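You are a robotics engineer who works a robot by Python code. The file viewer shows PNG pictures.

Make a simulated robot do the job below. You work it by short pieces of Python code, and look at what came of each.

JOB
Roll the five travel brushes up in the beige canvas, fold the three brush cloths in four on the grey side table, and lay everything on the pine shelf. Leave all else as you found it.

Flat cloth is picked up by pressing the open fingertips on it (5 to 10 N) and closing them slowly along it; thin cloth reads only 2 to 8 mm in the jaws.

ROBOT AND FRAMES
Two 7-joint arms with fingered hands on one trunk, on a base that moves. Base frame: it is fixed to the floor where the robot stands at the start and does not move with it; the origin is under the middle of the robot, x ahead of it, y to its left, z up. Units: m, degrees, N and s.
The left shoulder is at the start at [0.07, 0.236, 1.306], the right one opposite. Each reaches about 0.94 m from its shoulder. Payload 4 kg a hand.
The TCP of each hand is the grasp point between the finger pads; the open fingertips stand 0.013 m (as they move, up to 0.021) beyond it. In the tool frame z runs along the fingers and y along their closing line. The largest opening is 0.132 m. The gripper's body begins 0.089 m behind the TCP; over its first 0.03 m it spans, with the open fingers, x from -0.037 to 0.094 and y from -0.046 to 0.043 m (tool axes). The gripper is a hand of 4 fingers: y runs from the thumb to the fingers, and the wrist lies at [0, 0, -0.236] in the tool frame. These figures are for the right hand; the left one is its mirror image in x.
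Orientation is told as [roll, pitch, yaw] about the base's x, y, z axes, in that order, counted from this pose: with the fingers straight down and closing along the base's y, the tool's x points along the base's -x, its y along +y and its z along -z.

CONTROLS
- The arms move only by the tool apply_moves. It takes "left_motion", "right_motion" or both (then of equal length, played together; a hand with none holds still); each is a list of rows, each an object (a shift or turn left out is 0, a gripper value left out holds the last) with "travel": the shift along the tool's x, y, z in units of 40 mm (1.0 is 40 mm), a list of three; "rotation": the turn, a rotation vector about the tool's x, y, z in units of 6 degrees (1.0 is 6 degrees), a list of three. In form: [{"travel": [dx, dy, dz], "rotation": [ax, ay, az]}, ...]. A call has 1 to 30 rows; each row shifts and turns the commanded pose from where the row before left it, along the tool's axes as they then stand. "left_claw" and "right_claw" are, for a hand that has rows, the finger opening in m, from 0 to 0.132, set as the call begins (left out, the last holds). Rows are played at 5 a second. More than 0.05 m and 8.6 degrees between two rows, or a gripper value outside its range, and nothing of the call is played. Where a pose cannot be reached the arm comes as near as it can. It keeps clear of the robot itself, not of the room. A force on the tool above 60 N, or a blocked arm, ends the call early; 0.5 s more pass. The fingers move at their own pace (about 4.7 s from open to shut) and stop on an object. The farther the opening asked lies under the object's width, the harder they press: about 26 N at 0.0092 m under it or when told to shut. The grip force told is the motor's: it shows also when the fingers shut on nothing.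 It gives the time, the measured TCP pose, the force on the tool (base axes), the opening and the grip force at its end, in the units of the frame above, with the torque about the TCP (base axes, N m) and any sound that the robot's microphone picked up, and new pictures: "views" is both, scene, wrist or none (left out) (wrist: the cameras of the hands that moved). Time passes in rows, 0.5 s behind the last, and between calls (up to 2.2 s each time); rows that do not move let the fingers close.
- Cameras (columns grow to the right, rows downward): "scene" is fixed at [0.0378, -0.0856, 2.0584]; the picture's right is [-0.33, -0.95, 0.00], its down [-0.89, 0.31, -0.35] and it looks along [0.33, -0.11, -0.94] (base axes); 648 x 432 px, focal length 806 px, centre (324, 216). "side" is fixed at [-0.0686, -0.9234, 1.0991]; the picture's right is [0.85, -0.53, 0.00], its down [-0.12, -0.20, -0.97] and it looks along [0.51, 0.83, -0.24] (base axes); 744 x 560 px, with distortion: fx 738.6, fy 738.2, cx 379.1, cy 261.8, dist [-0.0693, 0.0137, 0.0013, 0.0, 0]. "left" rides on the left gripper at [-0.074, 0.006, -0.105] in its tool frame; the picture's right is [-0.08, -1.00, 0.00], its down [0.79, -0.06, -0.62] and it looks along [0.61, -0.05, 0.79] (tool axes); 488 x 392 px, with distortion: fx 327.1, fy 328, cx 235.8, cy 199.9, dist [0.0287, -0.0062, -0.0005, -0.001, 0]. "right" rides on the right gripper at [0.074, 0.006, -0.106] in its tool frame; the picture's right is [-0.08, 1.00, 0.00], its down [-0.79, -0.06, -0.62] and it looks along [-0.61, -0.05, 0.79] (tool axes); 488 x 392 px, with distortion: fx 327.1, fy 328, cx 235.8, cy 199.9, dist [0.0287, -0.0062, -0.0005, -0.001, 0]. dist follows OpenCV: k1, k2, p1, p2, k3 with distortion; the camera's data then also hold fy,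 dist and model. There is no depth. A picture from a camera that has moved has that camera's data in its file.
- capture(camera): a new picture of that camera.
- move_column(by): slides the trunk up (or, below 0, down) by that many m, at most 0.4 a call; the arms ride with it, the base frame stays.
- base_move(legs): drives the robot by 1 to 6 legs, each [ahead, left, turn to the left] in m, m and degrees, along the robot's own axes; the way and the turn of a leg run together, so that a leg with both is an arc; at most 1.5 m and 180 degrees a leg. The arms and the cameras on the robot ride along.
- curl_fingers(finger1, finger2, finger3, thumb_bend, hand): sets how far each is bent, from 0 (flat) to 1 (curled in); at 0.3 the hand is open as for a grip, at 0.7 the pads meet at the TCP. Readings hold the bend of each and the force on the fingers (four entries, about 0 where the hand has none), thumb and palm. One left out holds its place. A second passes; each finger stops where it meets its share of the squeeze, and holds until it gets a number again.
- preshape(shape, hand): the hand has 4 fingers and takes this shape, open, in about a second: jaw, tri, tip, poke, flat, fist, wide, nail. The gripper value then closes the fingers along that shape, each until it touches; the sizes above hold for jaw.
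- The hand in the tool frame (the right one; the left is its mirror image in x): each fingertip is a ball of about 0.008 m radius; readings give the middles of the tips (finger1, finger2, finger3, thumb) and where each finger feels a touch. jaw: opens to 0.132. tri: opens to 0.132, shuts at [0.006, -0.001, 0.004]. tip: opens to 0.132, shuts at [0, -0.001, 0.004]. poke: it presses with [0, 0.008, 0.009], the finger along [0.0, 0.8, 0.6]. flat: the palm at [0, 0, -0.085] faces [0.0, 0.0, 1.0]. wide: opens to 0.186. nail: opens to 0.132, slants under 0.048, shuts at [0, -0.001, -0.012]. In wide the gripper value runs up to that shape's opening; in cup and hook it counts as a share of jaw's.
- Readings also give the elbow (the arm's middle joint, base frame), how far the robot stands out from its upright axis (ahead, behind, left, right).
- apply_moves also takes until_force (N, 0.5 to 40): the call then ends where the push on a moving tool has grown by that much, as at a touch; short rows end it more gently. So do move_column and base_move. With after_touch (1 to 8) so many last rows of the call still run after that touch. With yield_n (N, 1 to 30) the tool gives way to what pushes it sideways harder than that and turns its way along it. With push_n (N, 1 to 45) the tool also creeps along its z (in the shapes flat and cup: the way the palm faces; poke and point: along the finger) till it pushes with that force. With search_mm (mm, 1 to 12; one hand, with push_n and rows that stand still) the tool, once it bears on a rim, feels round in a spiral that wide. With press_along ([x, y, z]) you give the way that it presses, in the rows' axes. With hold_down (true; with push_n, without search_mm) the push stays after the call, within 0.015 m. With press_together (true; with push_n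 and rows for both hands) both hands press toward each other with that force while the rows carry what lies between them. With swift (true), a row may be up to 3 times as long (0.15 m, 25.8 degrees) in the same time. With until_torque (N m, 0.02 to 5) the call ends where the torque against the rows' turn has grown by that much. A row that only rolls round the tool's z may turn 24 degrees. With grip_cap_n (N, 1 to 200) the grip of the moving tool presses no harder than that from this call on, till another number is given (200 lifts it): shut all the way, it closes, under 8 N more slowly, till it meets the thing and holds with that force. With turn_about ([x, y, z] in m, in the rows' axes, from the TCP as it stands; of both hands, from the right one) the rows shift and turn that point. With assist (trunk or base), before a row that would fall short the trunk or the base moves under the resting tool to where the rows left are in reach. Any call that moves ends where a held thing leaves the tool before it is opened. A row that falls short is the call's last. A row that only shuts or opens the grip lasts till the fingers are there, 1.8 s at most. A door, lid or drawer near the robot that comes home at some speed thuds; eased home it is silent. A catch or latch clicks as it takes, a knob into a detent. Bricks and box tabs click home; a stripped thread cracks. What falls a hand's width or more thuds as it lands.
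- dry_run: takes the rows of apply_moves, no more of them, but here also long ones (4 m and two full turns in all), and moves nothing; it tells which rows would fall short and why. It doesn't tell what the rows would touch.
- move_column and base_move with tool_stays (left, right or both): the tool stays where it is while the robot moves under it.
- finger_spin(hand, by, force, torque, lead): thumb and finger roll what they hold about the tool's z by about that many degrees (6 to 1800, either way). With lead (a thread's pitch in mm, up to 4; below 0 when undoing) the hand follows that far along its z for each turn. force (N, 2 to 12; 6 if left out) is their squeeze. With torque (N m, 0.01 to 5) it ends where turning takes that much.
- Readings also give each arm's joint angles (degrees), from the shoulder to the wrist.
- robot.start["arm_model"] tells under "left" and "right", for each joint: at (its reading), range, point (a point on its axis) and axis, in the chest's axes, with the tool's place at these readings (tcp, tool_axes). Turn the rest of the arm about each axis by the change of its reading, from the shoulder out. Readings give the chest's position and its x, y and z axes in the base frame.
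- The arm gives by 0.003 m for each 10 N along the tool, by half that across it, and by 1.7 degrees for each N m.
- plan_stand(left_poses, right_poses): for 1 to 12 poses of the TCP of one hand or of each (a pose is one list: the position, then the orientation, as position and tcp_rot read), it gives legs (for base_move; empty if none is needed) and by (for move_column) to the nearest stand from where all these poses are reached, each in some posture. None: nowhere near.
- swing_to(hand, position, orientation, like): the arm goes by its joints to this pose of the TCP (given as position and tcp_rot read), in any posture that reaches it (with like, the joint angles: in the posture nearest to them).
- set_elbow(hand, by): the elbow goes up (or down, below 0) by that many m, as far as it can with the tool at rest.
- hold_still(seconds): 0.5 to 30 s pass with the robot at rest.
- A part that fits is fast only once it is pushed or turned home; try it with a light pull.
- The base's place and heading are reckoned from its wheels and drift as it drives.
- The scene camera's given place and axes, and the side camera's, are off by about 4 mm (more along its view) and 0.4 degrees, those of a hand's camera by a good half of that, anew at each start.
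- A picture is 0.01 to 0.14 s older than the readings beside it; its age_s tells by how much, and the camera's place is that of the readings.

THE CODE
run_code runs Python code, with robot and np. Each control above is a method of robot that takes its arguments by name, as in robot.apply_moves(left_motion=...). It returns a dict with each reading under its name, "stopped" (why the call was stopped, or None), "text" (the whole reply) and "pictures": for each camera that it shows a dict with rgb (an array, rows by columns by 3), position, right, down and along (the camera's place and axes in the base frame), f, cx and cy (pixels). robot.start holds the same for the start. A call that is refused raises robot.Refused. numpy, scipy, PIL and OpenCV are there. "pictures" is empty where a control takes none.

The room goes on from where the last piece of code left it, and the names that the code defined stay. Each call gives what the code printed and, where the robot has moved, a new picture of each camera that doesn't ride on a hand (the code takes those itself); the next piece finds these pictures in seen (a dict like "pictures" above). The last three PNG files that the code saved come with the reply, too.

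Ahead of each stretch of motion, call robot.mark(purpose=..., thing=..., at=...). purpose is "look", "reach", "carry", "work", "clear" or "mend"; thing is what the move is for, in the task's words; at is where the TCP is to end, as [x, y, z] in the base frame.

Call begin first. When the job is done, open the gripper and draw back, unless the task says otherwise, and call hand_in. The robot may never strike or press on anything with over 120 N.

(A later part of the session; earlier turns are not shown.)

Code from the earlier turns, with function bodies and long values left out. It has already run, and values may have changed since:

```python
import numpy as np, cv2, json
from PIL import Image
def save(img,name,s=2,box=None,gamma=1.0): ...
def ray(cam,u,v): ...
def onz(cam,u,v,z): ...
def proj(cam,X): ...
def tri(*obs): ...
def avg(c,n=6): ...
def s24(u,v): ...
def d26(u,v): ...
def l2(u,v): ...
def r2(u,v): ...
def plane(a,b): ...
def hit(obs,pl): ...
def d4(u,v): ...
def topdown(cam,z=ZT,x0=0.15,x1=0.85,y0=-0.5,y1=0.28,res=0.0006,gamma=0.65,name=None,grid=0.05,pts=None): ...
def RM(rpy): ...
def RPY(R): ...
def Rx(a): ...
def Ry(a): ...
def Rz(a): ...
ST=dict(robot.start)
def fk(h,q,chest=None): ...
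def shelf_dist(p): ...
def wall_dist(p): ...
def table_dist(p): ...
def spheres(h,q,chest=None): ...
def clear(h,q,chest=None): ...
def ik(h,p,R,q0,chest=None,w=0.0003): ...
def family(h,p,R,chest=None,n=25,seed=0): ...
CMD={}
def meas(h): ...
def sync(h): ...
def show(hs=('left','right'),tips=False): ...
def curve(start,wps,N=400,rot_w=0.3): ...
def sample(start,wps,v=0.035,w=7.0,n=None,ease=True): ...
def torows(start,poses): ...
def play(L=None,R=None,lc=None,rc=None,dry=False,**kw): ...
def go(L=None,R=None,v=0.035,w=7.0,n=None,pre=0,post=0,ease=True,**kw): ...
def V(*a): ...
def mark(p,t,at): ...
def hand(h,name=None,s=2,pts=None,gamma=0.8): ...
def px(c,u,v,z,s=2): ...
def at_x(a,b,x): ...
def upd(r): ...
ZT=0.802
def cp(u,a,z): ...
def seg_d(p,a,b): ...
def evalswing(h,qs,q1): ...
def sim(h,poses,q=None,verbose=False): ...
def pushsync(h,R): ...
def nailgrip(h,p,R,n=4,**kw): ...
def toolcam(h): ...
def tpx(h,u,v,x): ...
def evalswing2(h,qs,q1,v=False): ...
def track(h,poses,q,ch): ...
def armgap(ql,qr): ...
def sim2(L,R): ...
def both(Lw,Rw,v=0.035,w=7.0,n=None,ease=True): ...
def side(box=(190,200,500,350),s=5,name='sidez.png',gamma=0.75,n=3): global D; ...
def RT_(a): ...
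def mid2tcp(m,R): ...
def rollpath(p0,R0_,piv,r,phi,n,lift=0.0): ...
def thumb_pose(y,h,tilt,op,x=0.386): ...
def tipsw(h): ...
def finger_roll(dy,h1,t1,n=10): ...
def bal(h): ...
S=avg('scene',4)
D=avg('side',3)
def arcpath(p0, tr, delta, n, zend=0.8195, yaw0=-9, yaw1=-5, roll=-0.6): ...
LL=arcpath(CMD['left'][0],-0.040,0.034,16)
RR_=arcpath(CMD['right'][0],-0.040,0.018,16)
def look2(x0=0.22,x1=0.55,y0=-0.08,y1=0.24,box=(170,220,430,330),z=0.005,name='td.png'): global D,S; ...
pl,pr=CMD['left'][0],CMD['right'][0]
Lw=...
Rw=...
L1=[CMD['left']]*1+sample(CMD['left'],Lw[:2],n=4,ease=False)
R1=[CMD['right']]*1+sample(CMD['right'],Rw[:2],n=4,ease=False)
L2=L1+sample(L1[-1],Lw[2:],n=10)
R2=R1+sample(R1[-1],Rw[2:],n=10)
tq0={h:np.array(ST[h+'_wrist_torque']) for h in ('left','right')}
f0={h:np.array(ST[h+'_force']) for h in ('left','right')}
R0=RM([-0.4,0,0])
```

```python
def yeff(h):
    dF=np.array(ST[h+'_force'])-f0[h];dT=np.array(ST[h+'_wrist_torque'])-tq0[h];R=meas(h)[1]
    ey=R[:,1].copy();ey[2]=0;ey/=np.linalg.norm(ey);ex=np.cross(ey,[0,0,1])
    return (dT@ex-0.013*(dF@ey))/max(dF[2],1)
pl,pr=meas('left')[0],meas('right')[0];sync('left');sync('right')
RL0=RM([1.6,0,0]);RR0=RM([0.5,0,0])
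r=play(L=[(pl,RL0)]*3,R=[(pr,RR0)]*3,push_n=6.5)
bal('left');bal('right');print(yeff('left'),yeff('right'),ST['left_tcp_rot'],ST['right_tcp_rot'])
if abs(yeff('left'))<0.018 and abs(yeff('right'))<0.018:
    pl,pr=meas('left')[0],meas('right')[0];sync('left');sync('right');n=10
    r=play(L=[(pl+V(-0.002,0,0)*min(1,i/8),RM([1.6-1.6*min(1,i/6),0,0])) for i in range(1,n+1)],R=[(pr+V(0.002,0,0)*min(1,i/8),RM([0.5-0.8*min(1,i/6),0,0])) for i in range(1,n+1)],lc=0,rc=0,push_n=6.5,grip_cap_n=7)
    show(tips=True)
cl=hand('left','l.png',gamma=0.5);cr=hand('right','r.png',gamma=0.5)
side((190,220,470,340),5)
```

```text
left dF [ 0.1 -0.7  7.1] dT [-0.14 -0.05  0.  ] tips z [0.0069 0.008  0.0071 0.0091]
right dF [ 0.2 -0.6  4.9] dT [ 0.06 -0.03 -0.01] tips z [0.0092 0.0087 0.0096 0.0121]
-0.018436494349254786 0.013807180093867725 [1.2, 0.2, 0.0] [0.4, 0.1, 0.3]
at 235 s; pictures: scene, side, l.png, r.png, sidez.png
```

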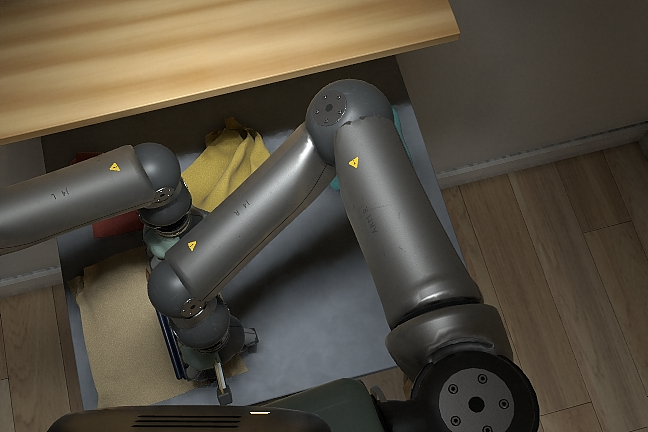

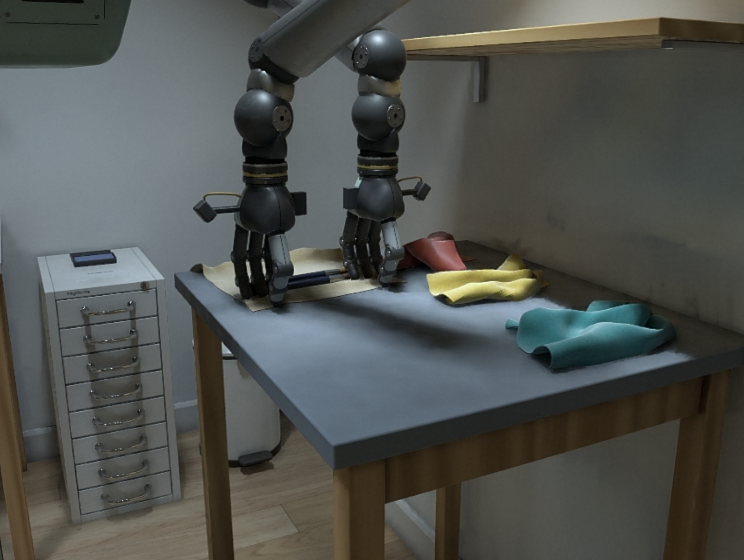

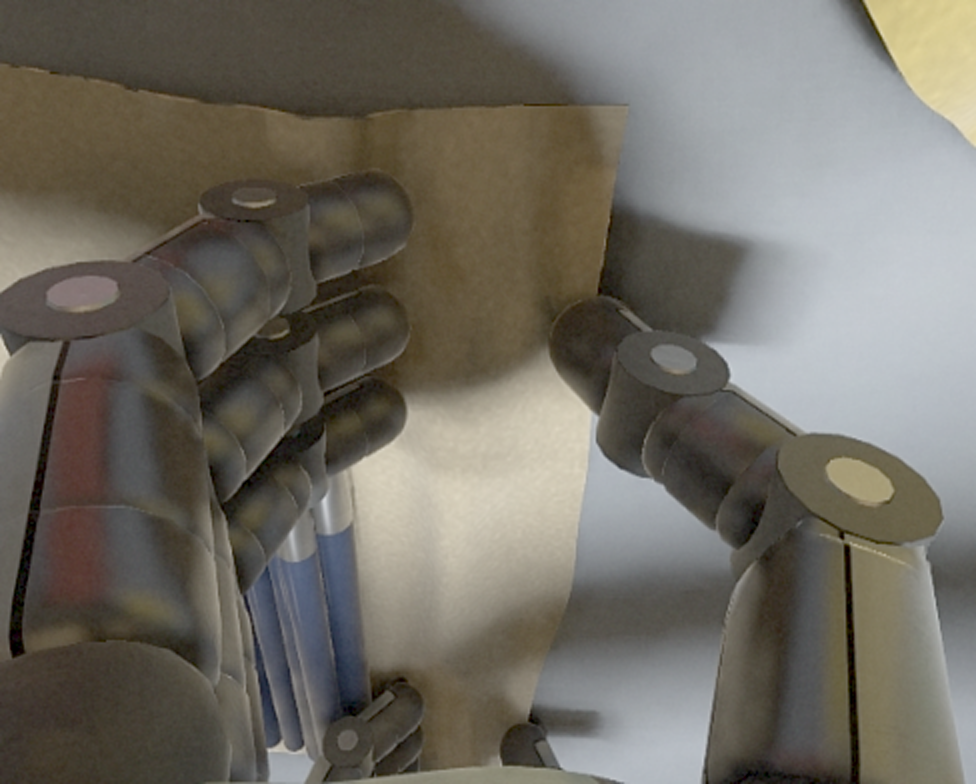

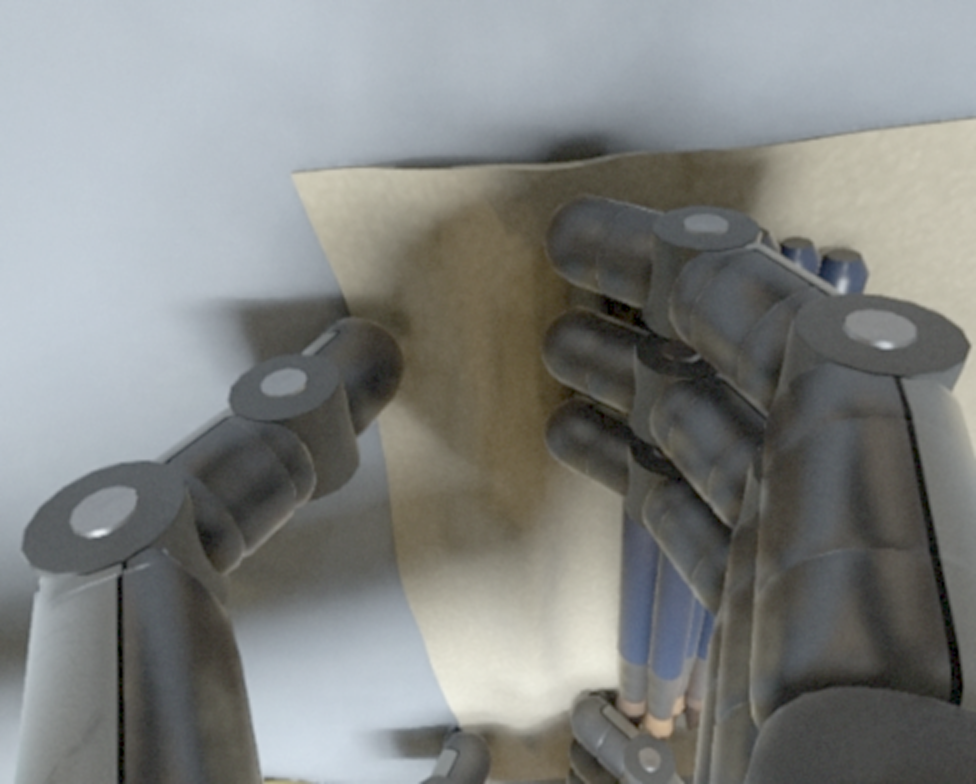

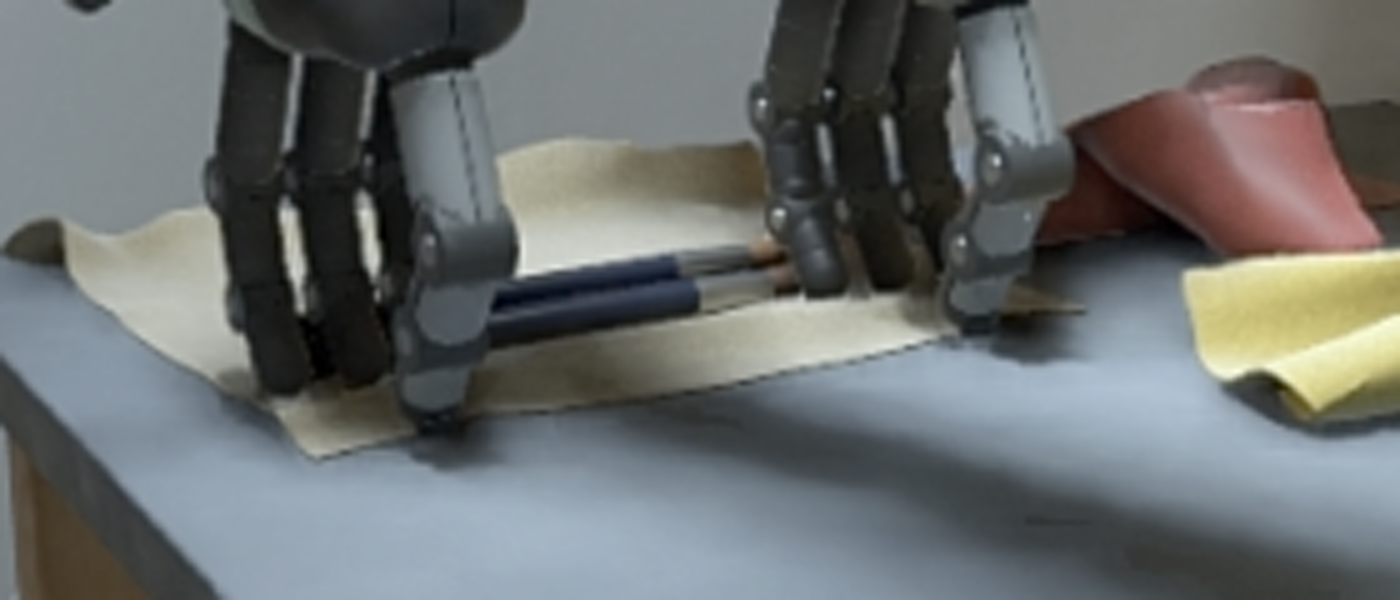

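```python
pl,pr=meas('left')[0],meas('right')[0];sync('left');sync('right');n=10
r=play(L=[(pl+V(-0.002,0,0)*min(1,i/8),RM([0.5-0.7*min(1,i/6),0,0])) for i in range(1,n+1)],R=[(pr+V(0.002,0,0)*min(1,i/8),RM([0.9-1.0*min(1,i/6),0,0])) for i in range(1,n+1)],lc=0,rc=0,push_n=7,grip_cap_n=7)
show(tips=True)
cl=hand('left','l.png',gamma=0.5);cr=hand('right','r.png',gamma=0.5)
side((190,220,470,340),5)
```

```text
t 237.0 stopped None chest z 1.3032
left [0.4855, -0.0055, 0.8156] [0.0, 0.0, -0.2] F [-0.2, 0.6, 5.4] open 0.0 grip 7.5 ff [0.0, 0.0, 0.0, 0.0, 0.9, 0.0] q [85.7, 4.6, -117.1, 84.4, -62.3, -1.9, -99.7] cmd-meas [0. 0. 0.] {'shelf': 0.037, 'wall': 0.22, 'table': 0.077}
   tips [[-0.0231, -0.0012, 0.0032], [0.0002, 0.0086, 0.0069], [0.0223, 0.0013, 0.0041], [0.0, -0.0089, 0.0043]] bend [0.74, 0.7, 0.73, 0.7]
right [0.3151, -0.0095, 0.8164] [-0.2, -0.2, 0.0] F [-0.4, 0.1, 6.1] open 0.0 grip 7.0 ff [0.1, 1.0, 0.0, 0.0, 0.0, 0.0] q [83.4, 5.7, -118.7, 115.0, -65.9, -18.3, 107.1] cmd-meas [0. 0. 0.] {'shelf': 0.1, 'wall': 0.308, 'table': 0.078}
   tips [[0.0233, 0.0037, 0.0036], [0.0002, 0.0081, 0.0053], [-0.0234, -0.0001, 0.0041], [-0.0001, -0.0103, 0.0043]] bend [0.72, 0.7, 0.73, 0.7]
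at 237 s; pictures: scene, side, l.png, r.png, sidez.png
```

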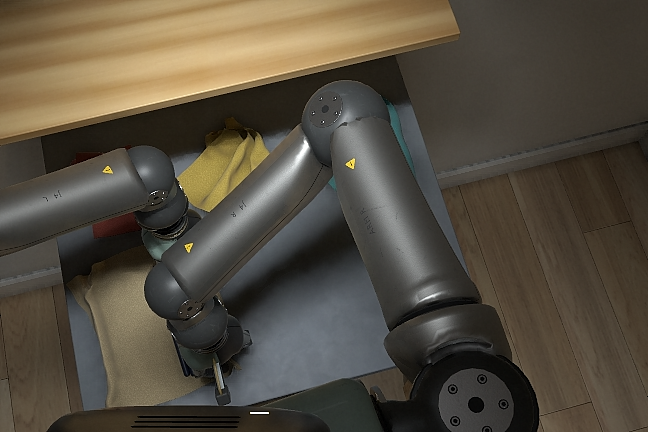

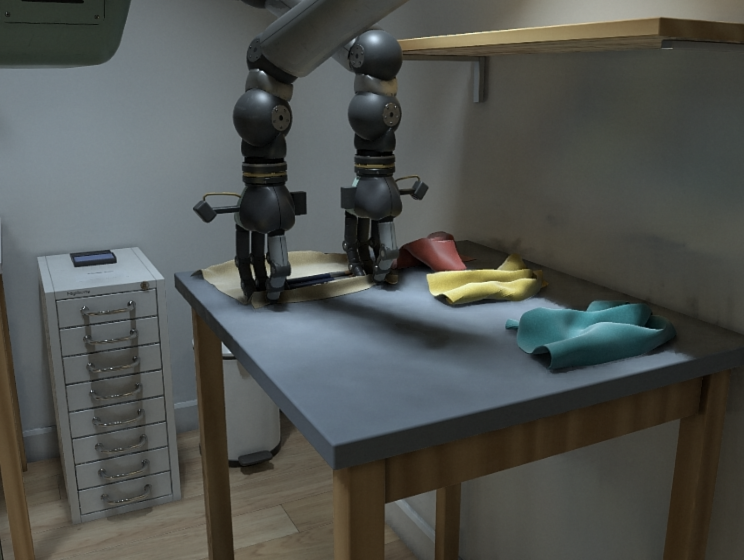

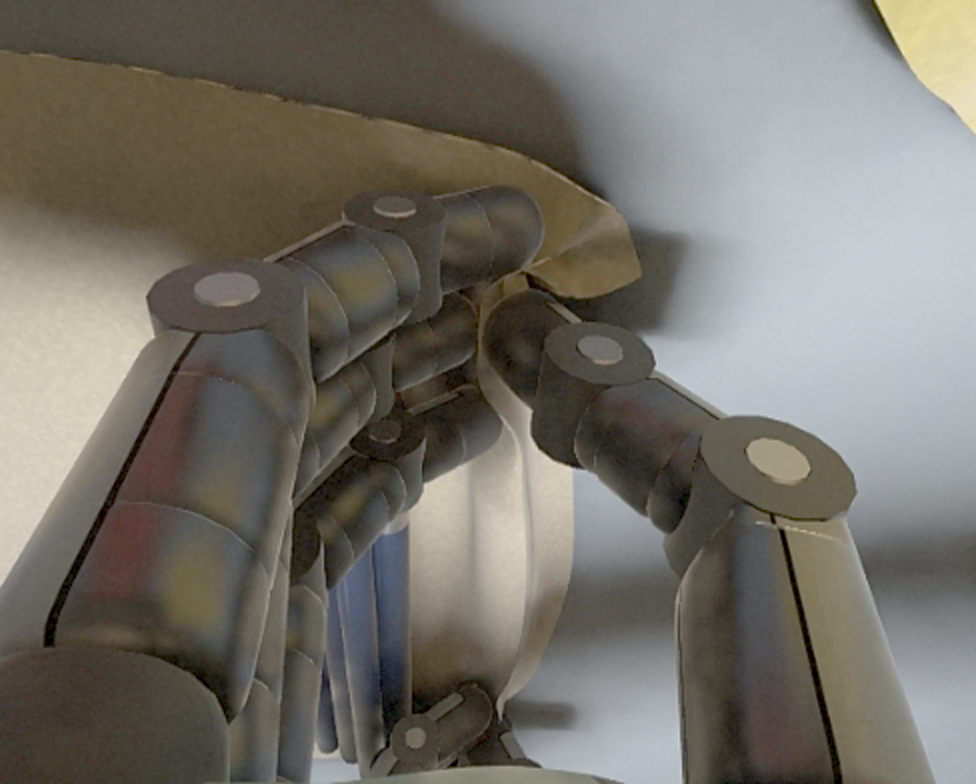

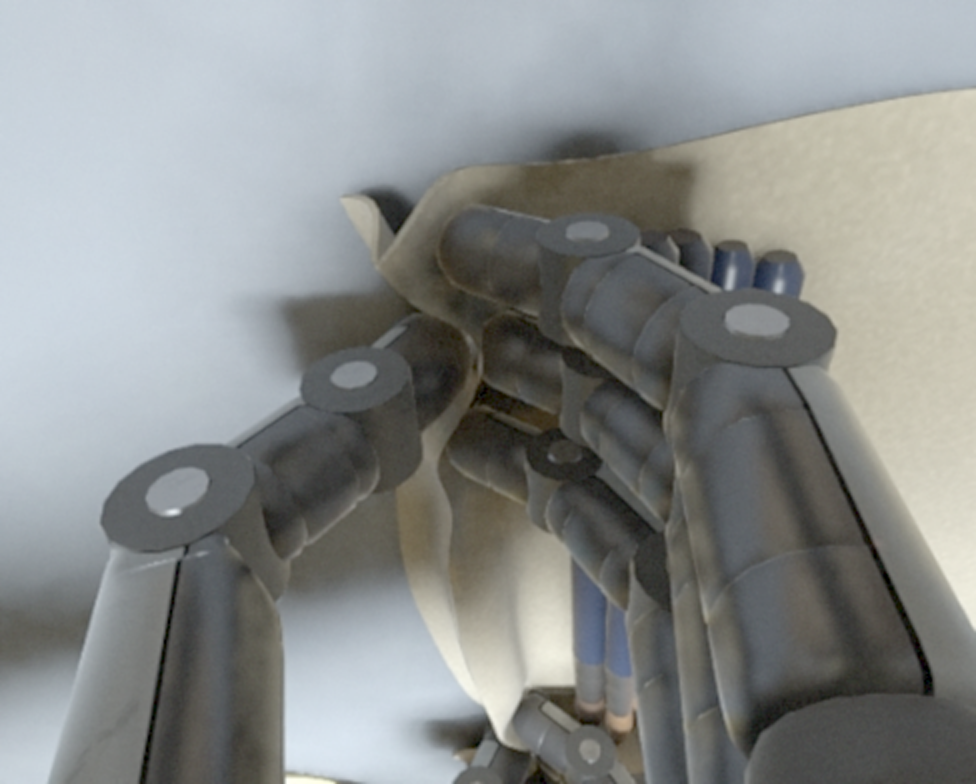

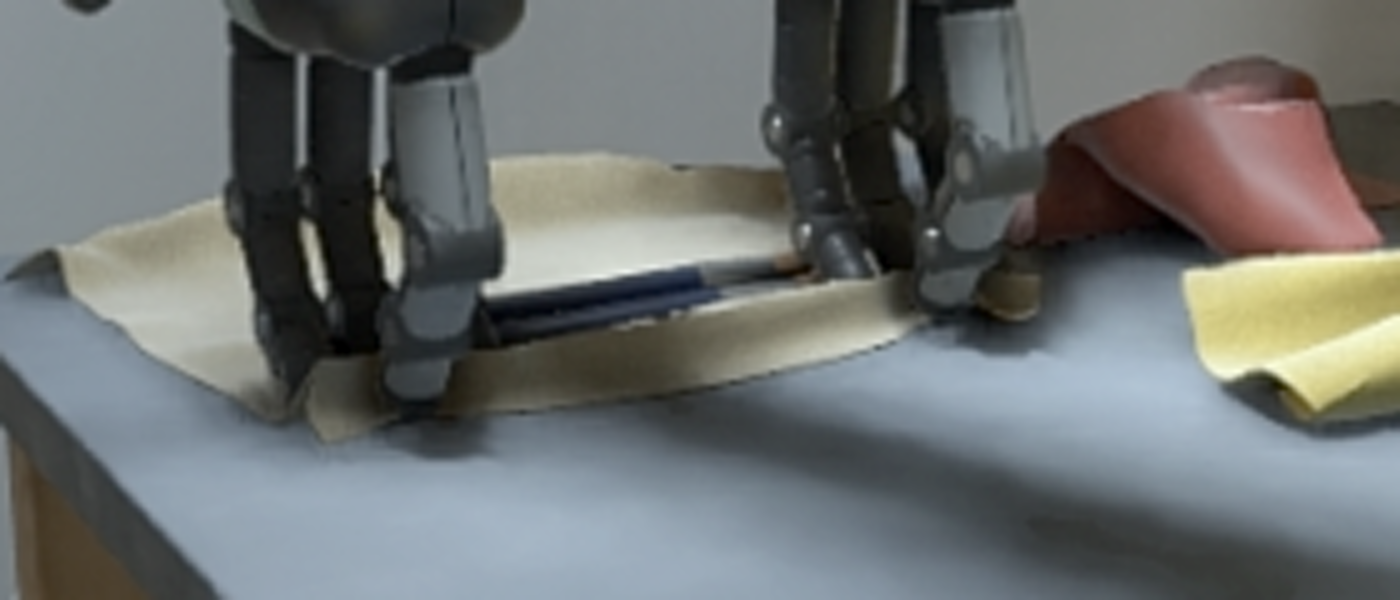

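```python
print([px(cr,u,v,ZT+0.008).round(4) for u,v in [(660,245),(690,240),(732,252),(778,262)]],[px(cl,u,v,ZT+0.008).round(4) for u,v in [(390,560),(340,600)]])
pushsync('left',RM([0,0,0]));pushsync('right',RM([0,0,0]))
pl,pr=CMD['left'][0],CMD['right'][0]
Rt=RM([-17,0,0])
Lw=[(V(0.4865,-0.003,0.829),RM([-3,0,0])),(V(0.488,0.008,0.841),RM([-10,0,0])),(V(0.488,0.026,0.8425),Rt)]
Rw=[(V(0.314,-0.006,0.830),RM([-3,0,0])),(V(0.3125,0.008,0.842),RM([-10,0,0])),(V(0.3125,0.029,0.8435),Rt)]
L2=sample(CMD['left'],Lw,n=9);R2=sample(CMD['right'],Rw,n=9);sim2(L2,R2)
mark('work','beige canvas edge',list(L2[-1][0]))
r=play(L=L2,R=R2,grip_cap_n=8)
show(tips=True);bal('left');bal('right')
cl=hand('left','l.png',gamma=0.5);cr=hand('right','r.png',gamma=0.5)
side((190,220,470,340),5)
```

```text
[array([0.2945, 0.0265, 0.81  ]), array([0.294 , 0.0318, 0.81  ]), array([0.297 , 0.0398, 0.81  ]), array([0.2997, 0.0486, 0.81  ])] [array([0.4172, 0.0108, 0.81  ]), array([0.3987, 0.0248, 0.81  ])]
gap 0.051 shelf 0.034 table 0.081 err 0.0 [  85.   25. -114.   97.  -48.   -1. -110.] [  85.  -15. -117.   98.  -82.   -1.  113.]
t 239.4 stopped None chest z 1.3031
left [0.4875, 0.0261, 0.8394] [-17.0, 0.1, -0.2] F [-1.2, 0.3, -0.8] open 0.0 grip 8.4 ff [0.0, 0.0, 0.0, 0.0, 0.0, 0.0] q [85.6, 24.8, -114.1, 98.0, -48.5, -2.1, -109.2] cmd-meas [ 0.5 -0.1  3.1] {'shelf': 0.042, 'wall': 0.222, 'table': 0.097}
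   tips [[-0.0227, -0.0019, 0.0028], [-0.0002, 0.0091, 0.0055], [0.0225, 0.0001, 0.004], [0.0, -0.0089, 0.0043]] bend [0.74, 0.69, 0.73, 0.7]
right [0.313, 0.0285, 0.8421] [-17.0, 0.0, -0.4] F [0.7, 0.3, 0.0] open 0.0 grip 7.8 ff [0.0, 0.1, 0.0, 0.1, 0.0, 0.0] q [90.6, -17.3, -120.9, 100.2, -74.5, 2.8, 116.6] cmd-meas [-0.5  0.5  1.4] {'shelf': 0.148, 'wall': 0.338, 'table': 0.099}
   tips [[0.0228, 0.0002, 0.0035], [0.0003, 0.0077, 0.0065], [-0.0231, -0.0003, 0.0033], [0.0007, -0.0079, 0.0026]] bend [0.73, 0.69, 0.73, 0.7]
left dF [-0.6 -0.3 -0.1] dT [-0.01  0.08 -0.01] tips z [0.0353 0.0294 0.0336 0.036 ]
right dF [0.7 0.1 0.3] dT [-0.01 -0.07  0.05] tips z [0.0367 0.0315 0.0371 0.0401]
at 239 s; pictures: scene, side, l.png, r.png, sidez.png
```

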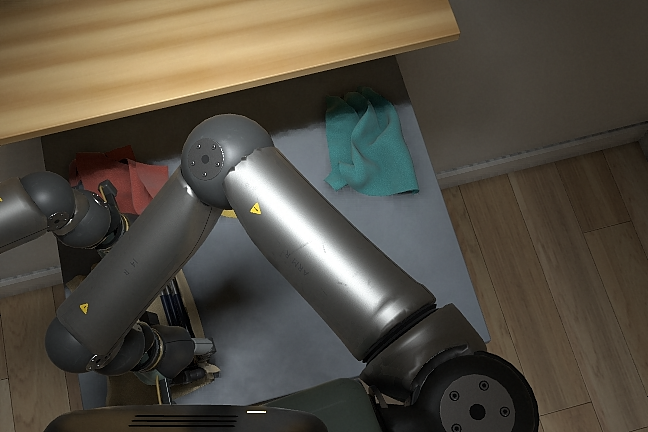

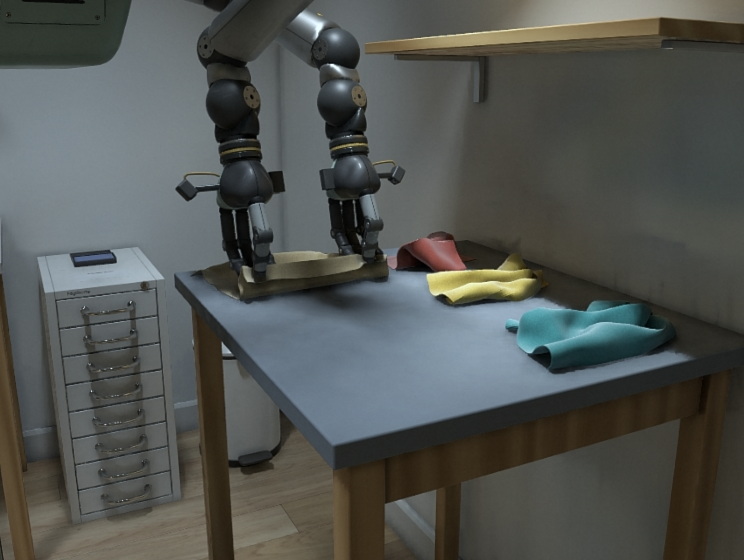

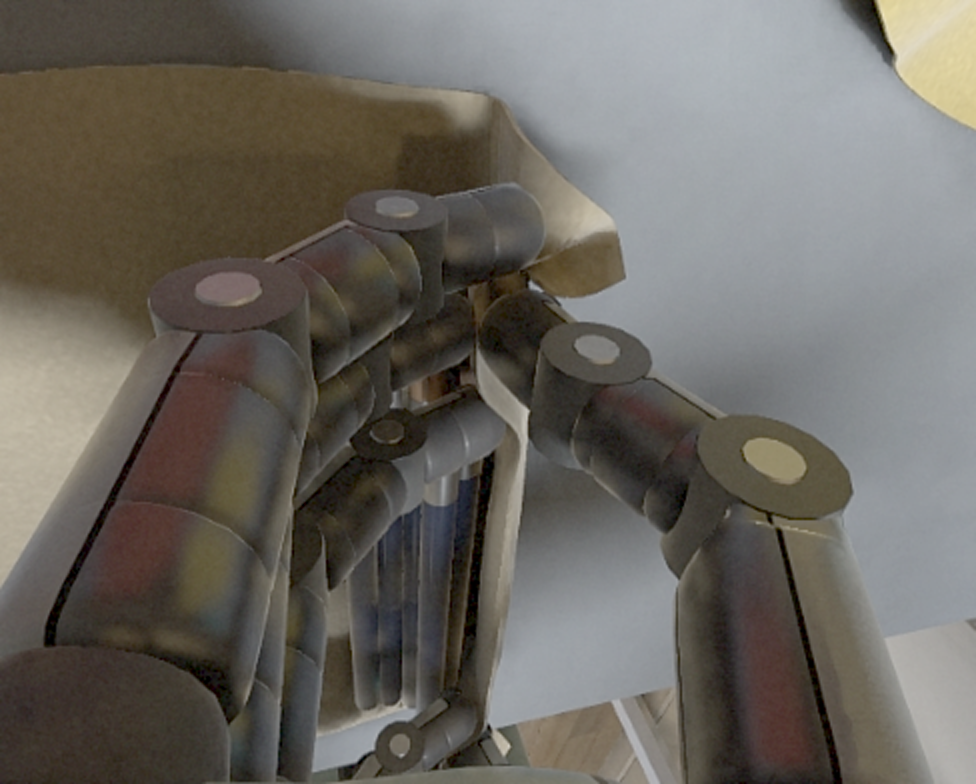

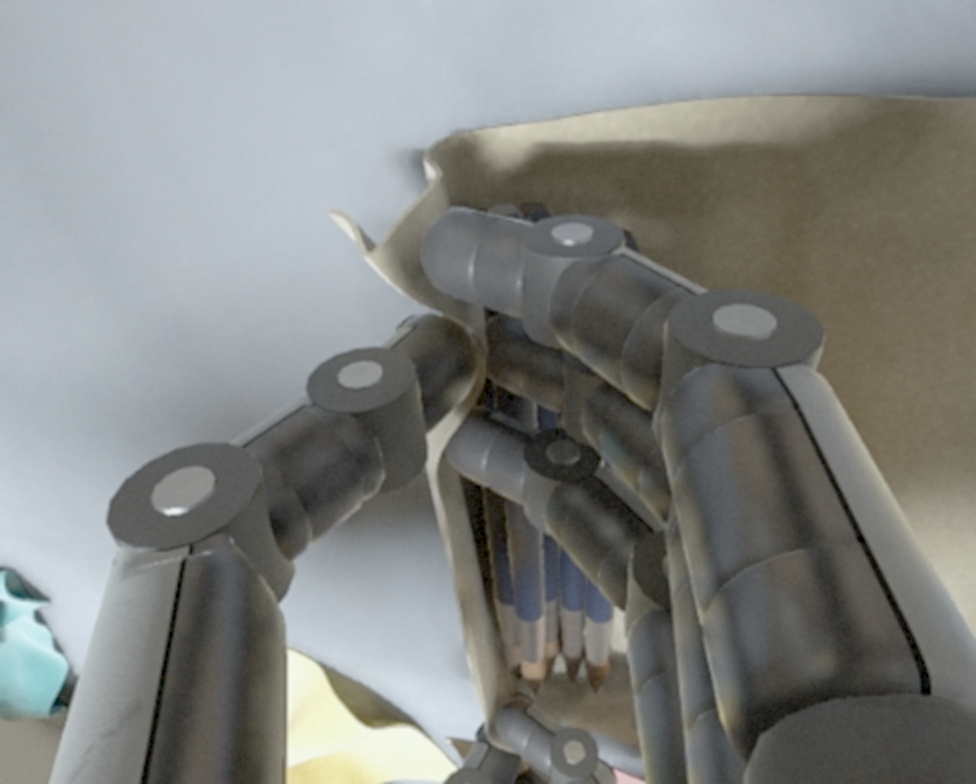

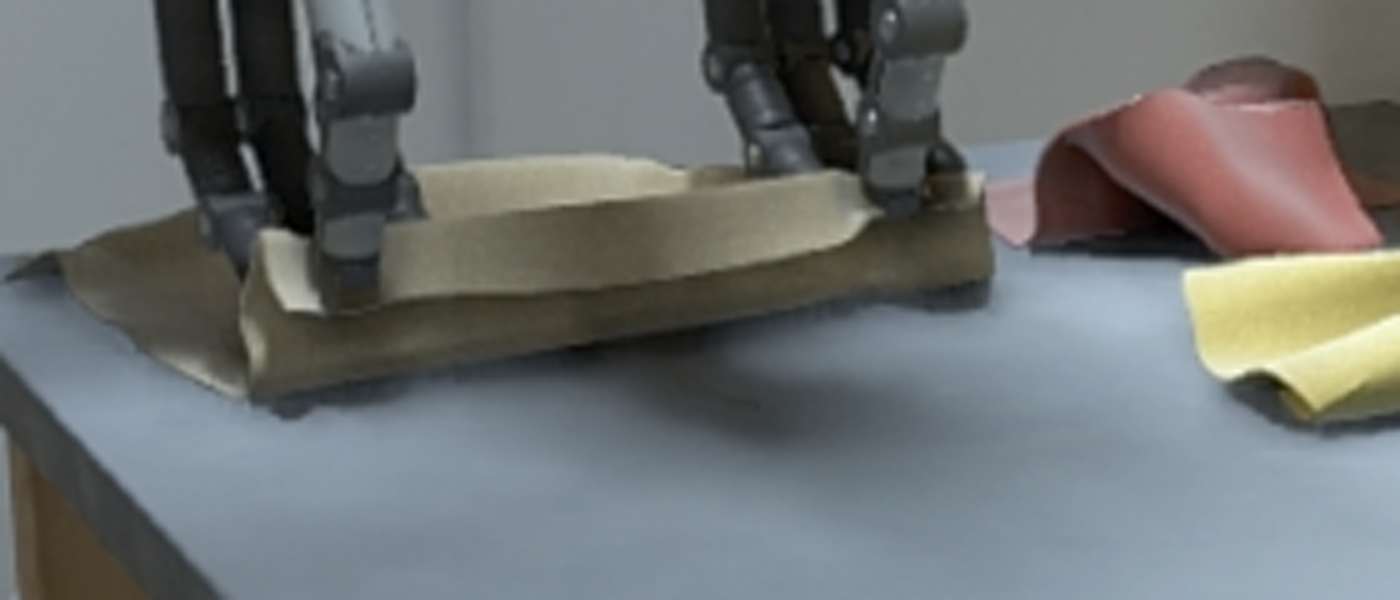

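```python
a=topdown(cl,ZT+0.012,0.26,0.55,-0.03,0.10,0.0003,grid=0.01,gamma=0.45)
b=topdown(cr,ZT+0.012,0.26,0.55,-0.03,0.10,0.0003,grid=0.01,gamma=0.45)
S=avg('scene',4)
c_=topdown(S,ZT+0.012,0.26,0.55,-0.03,0.10,0.0003,grid=0.01,gamma=0.45)
Image.fromarray(np.hstack([a,b,c_])).save('td.png')
```

```text
at 239 s; pictures: td.png
```

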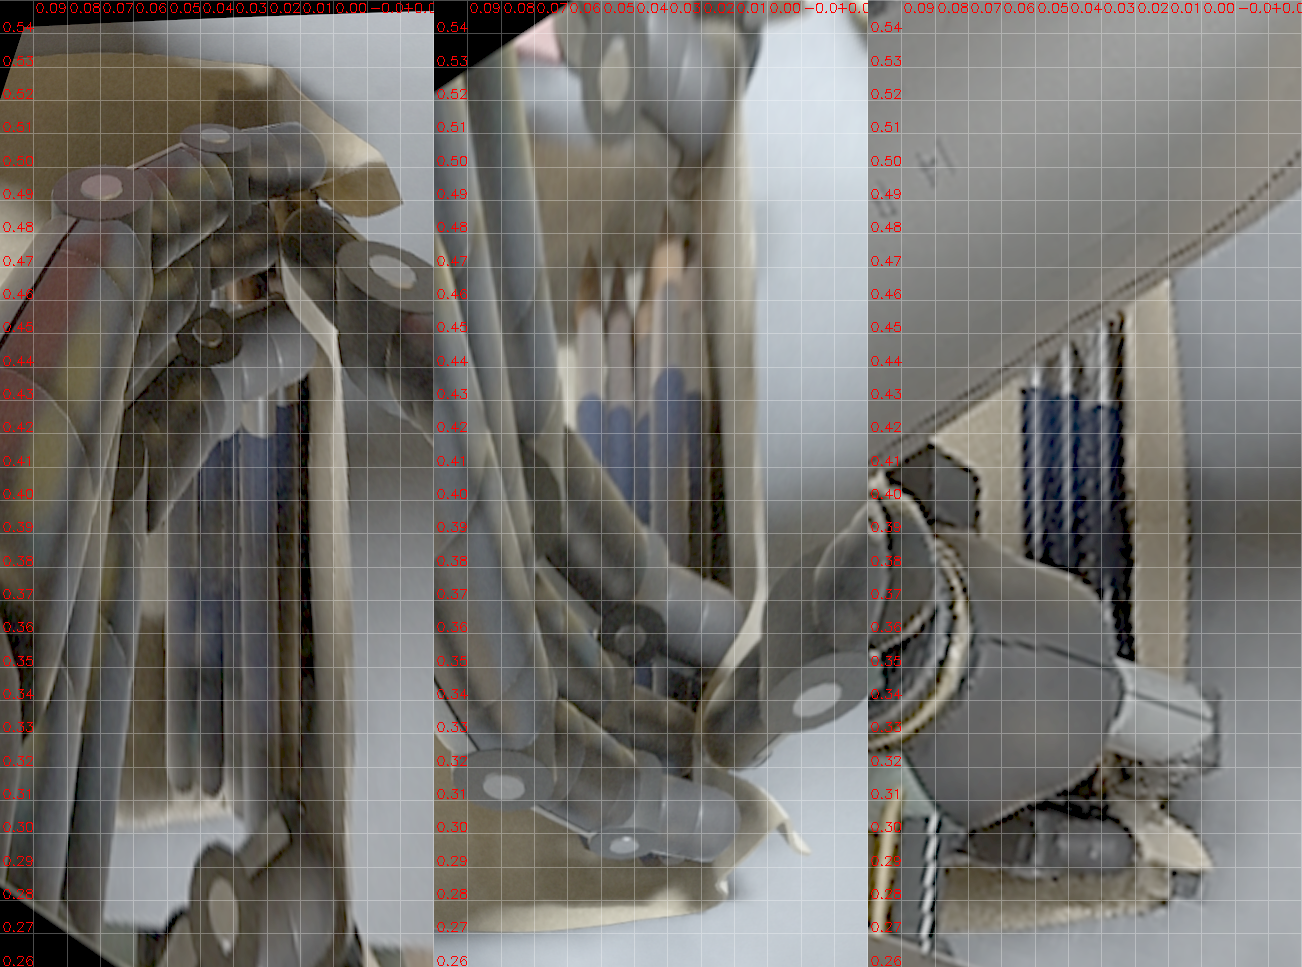

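```python
pl,pr=CMD['left'][0],CMD['right'][0]
Lw=[(pl+V(0,-0.003,0.013),Rt),(pl+V(0,0.008,0.011),Rt),(pl+V(0,0.019,0.001),Rt)]
Rw=[(pr+V(0,-0.003,0.013),Rt),(pr+V(0,0.008,0.011),Rt),(pr+V(0,0.019,0.0),Rt)]
L2=sample(CMD['left'],Lw,n=8);R2=sample(CMD['right'],Rw,n=8);sim2(L2,R2)
mark('work','beige canvas edge',list(L2[-1][0]))
r=play(L=L2,R=R2)
show(tips=True);bal('left');bal('right')
cl=hand('left','l.png',gamma=0.5);cr=hand('right','r.png',gamma=0.5)
side((190,220,470,340),5)
```

```text
gap 0.076 shelf 0.04 table 0.098 err 0.0 [  86.   28. -114.   99.  -48.   -1. -111.] [  90.  -20. -121.   96.  -75.    5.  115.]
t 242.0 stopped None chest z 1.3028
left [0.4875, 0.0451, 0.8409] [-17.1, 0.1, -0.2] F [-1.1, 0.4, -0.1] open 0.0 grip 7.9 ff [0.0, 0.0, 0.0, 0.0, 0.1, 0.0] q [86.0, 27.5, -114.5, 99.3, -48.4, -1.9, -110.7] cmd-meas [ 0.5 -0.1  2.6] {'shelf': 0.044, 'wall': 0.223, 'table': 0.098}
   tips [[-0.0227, -0.0019, 0.0028], [-0.0002, 0.0091, 0.0055], [0.0225, 0.0001, 0.004], [0.0, -0.0089, 0.0043]] bend [0.74, 0.69, 0.73, 0.7]
right [0.3132, 0.0481, 0.8419] [-17.0, 0.1, -0.4] F [0.8, 0.2, -0.1] open 0.0 grip 8.1 ff [0.1, 0.0, 0.0, 0.0, 0.0, 0.1] q [90.0, -19.8, -120.3, 96.4, -75.2, 4.1, 115.7] cmd-meas [-0.7 -0.1  1.6] {'shelf': 0.152, 'wall': 0.345, 'table': 0.098}
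   tips [[0.0228, 0.0002, 0.0035], [0.0003, 0.0077, 0.0065], [-0.0231, -0.0003, 0.0033], [0.0007, -0.0079, 0.0026]] bend [0.73, 0.69, 0.73, 0.7]
left dF [-0.5 -0.2  0.6] dT [ 0.02  0.06 -0.01] tips z [0.0368 0.0309 0.0351 0.0376]
right dF [0.8 0.  0.2] dT [ 0.   -0.03  0.04] tips z [0.0365 0.0313 0.0368 0.0399]
at 242 s; pictures: scene, side, l.png, r.png, sidez.png
```

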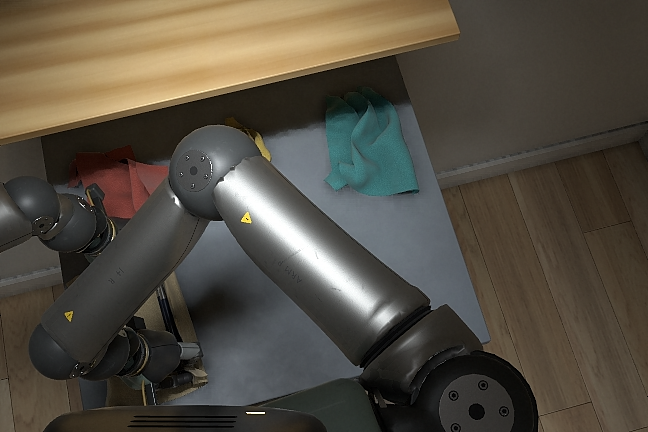

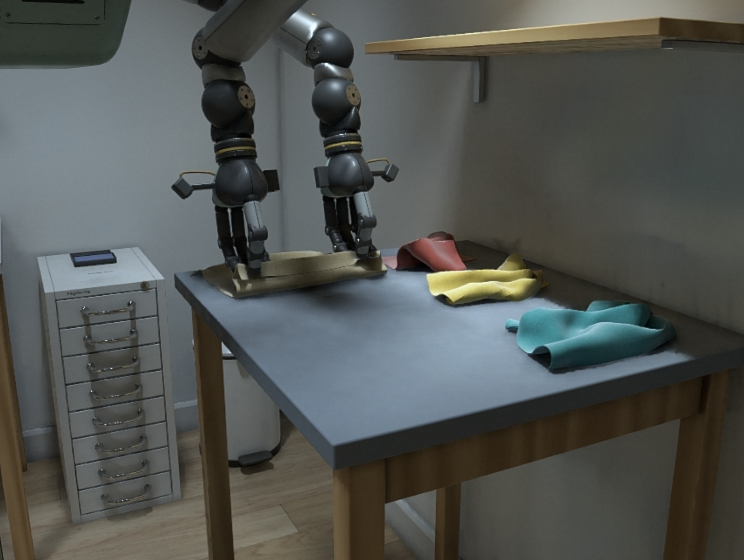

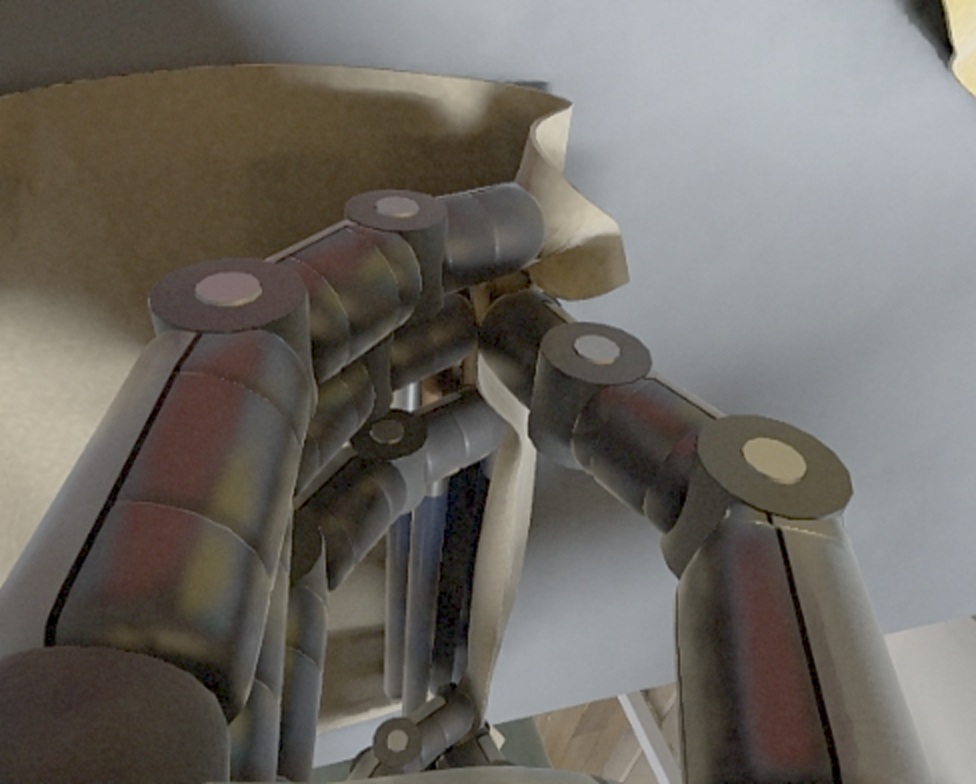

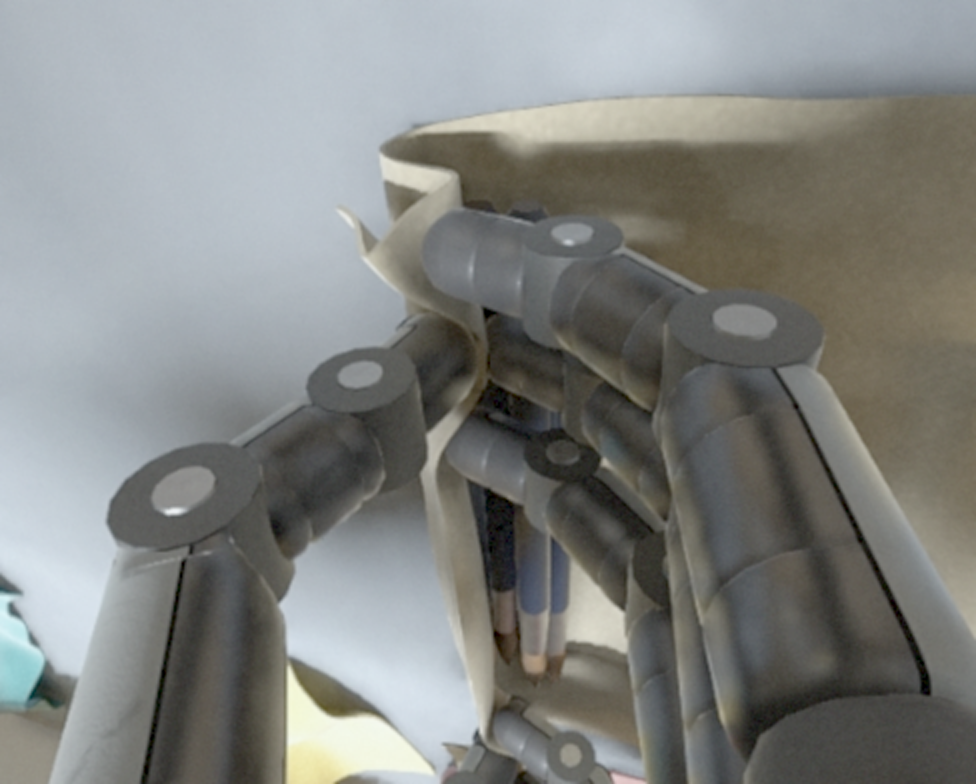

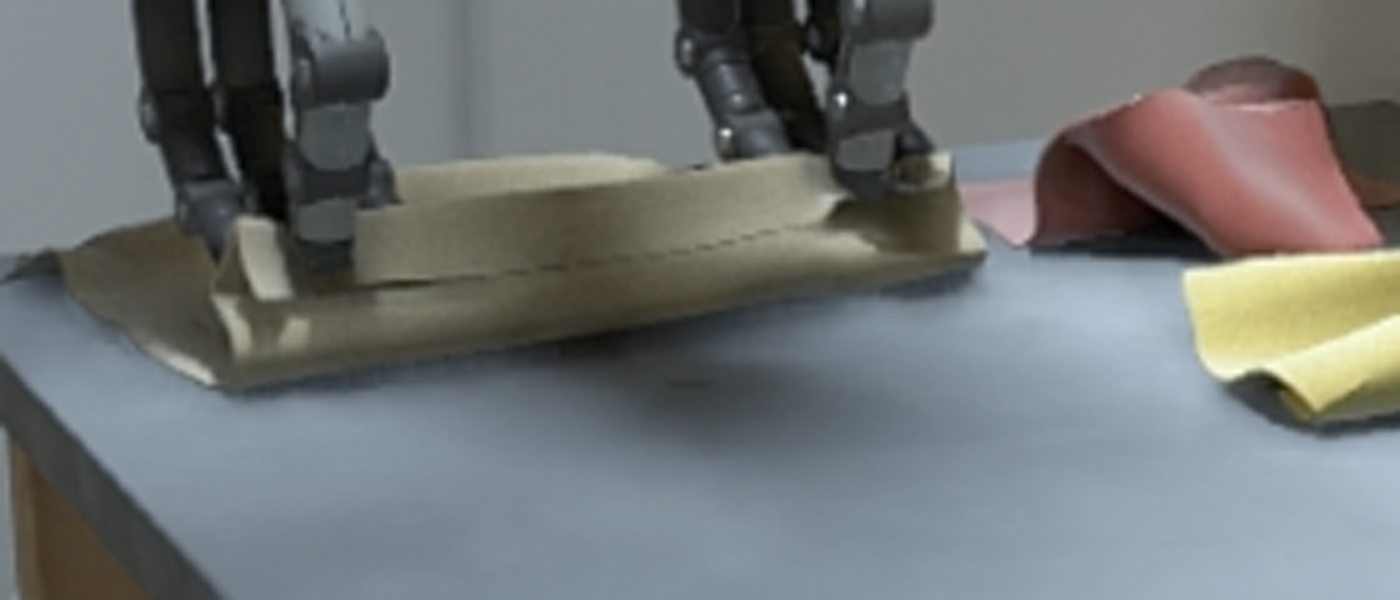

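```python
def tpose(x,y,h,tilt,op,yaw=0):
    R=Rz(yaw)@RM([tilt,0,0]);return (V(x,y,ZT+h)-R@V(0,-(op/2+0.0095),0.0035),R)
TL=tipsw('left')[3];TR=tipsw('right')[3];print(TL,TR)
LL=[];RR_=[]
for i in range(1,8):
    op=min(0.030,0.0056*(i-0.3));t=min(1,i/7)
    LL.append(tpose(0.488,TL[1]+0.016*t,TL[2]+0.0026-0.006*t,-17+5*t,op));RR_.append(tpose(0.3125,TR[1]+0.015*t,TR[2]+0.0005-0.006*t,-17+5*t,op))
print(CMD['left'][0],LL[0][0],CMD['right'][0],RR_[0][0]);sim2(LL,RR_)
mark('work','beige canvas edge',list(LL[-1][0]))
r=play(L=LL,R=RR_,lc=0.03,rc=0.03)
show();print(tipsw('left'),tipsw('right'))
cl=hand('left','l.png',gamma=0.5);cr=hand('right','r.png',gamma=0.5)
side((190,220,430,320),6)
```

```text
[0.4875 0.0353 0.0376] [0.3124 0.0398 0.0399]
[0.488  0.045  0.8435] [0.488      0.04956819 0.8413005 ] [0.3125 0.048  0.8435] [0.3125     0.05392534 0.8415005 ]
gap 0.075 shelf 0.041 table 0.091 err 0.0 [  87.   28. -116.   99.  -51.   -2. -111.] [  89.  -21. -120.   94.  -72.    2.  114.]
t 243.8 stopped None chest z 1.3028
left [0.4881, 0.0762, 0.832] [-12.1, 0.2, -0.1] F [-0.6, 0.3, -0.2] open 0.0294 grip 0.0 ff [0.1, 0.0, 0.0, 0.0, 0.0, 0.0] q [86.9, 27.6, -116.2, 99.0, -51.6, -2.7, -110.7] cmd-meas [-0.1 -0.2  2.1] {'shelf': 0.043, 'wall': 0.225, 'table': 0.091}
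right [0.3133, 0.0797, 0.833] [-12.6, -0.2, -0.3] F [0.2, -0.1, -0.2] open 0.0297 grip 0.1 ff [0.1, 0.0, 0.0, 0.1, 0.1, 0.0] q [88.6, -20.8, -119.8, 93.7, -72.5, 1.8, 114.6] cmd-meas [-0.8 -0.2  1.3] {'shelf': 0.151, 'wall': 0.349, 'table': 0.091}
[[0.5109 0.096  0.0196]
 [0.4876 0.0974 0.0196]
 [0.465  0.0978 0.0206]
 [0.4887 0.0504 0.0316]] [[0.2905 0.1002 0.0211]
 [0.3137 0.1009 0.0198]
 [0.3364 0.1009 0.0207]
 [0.3128 0.0556 0.0338]]
at 244 s; pictures: scene, side, l.png, r.png, sidez.png
```

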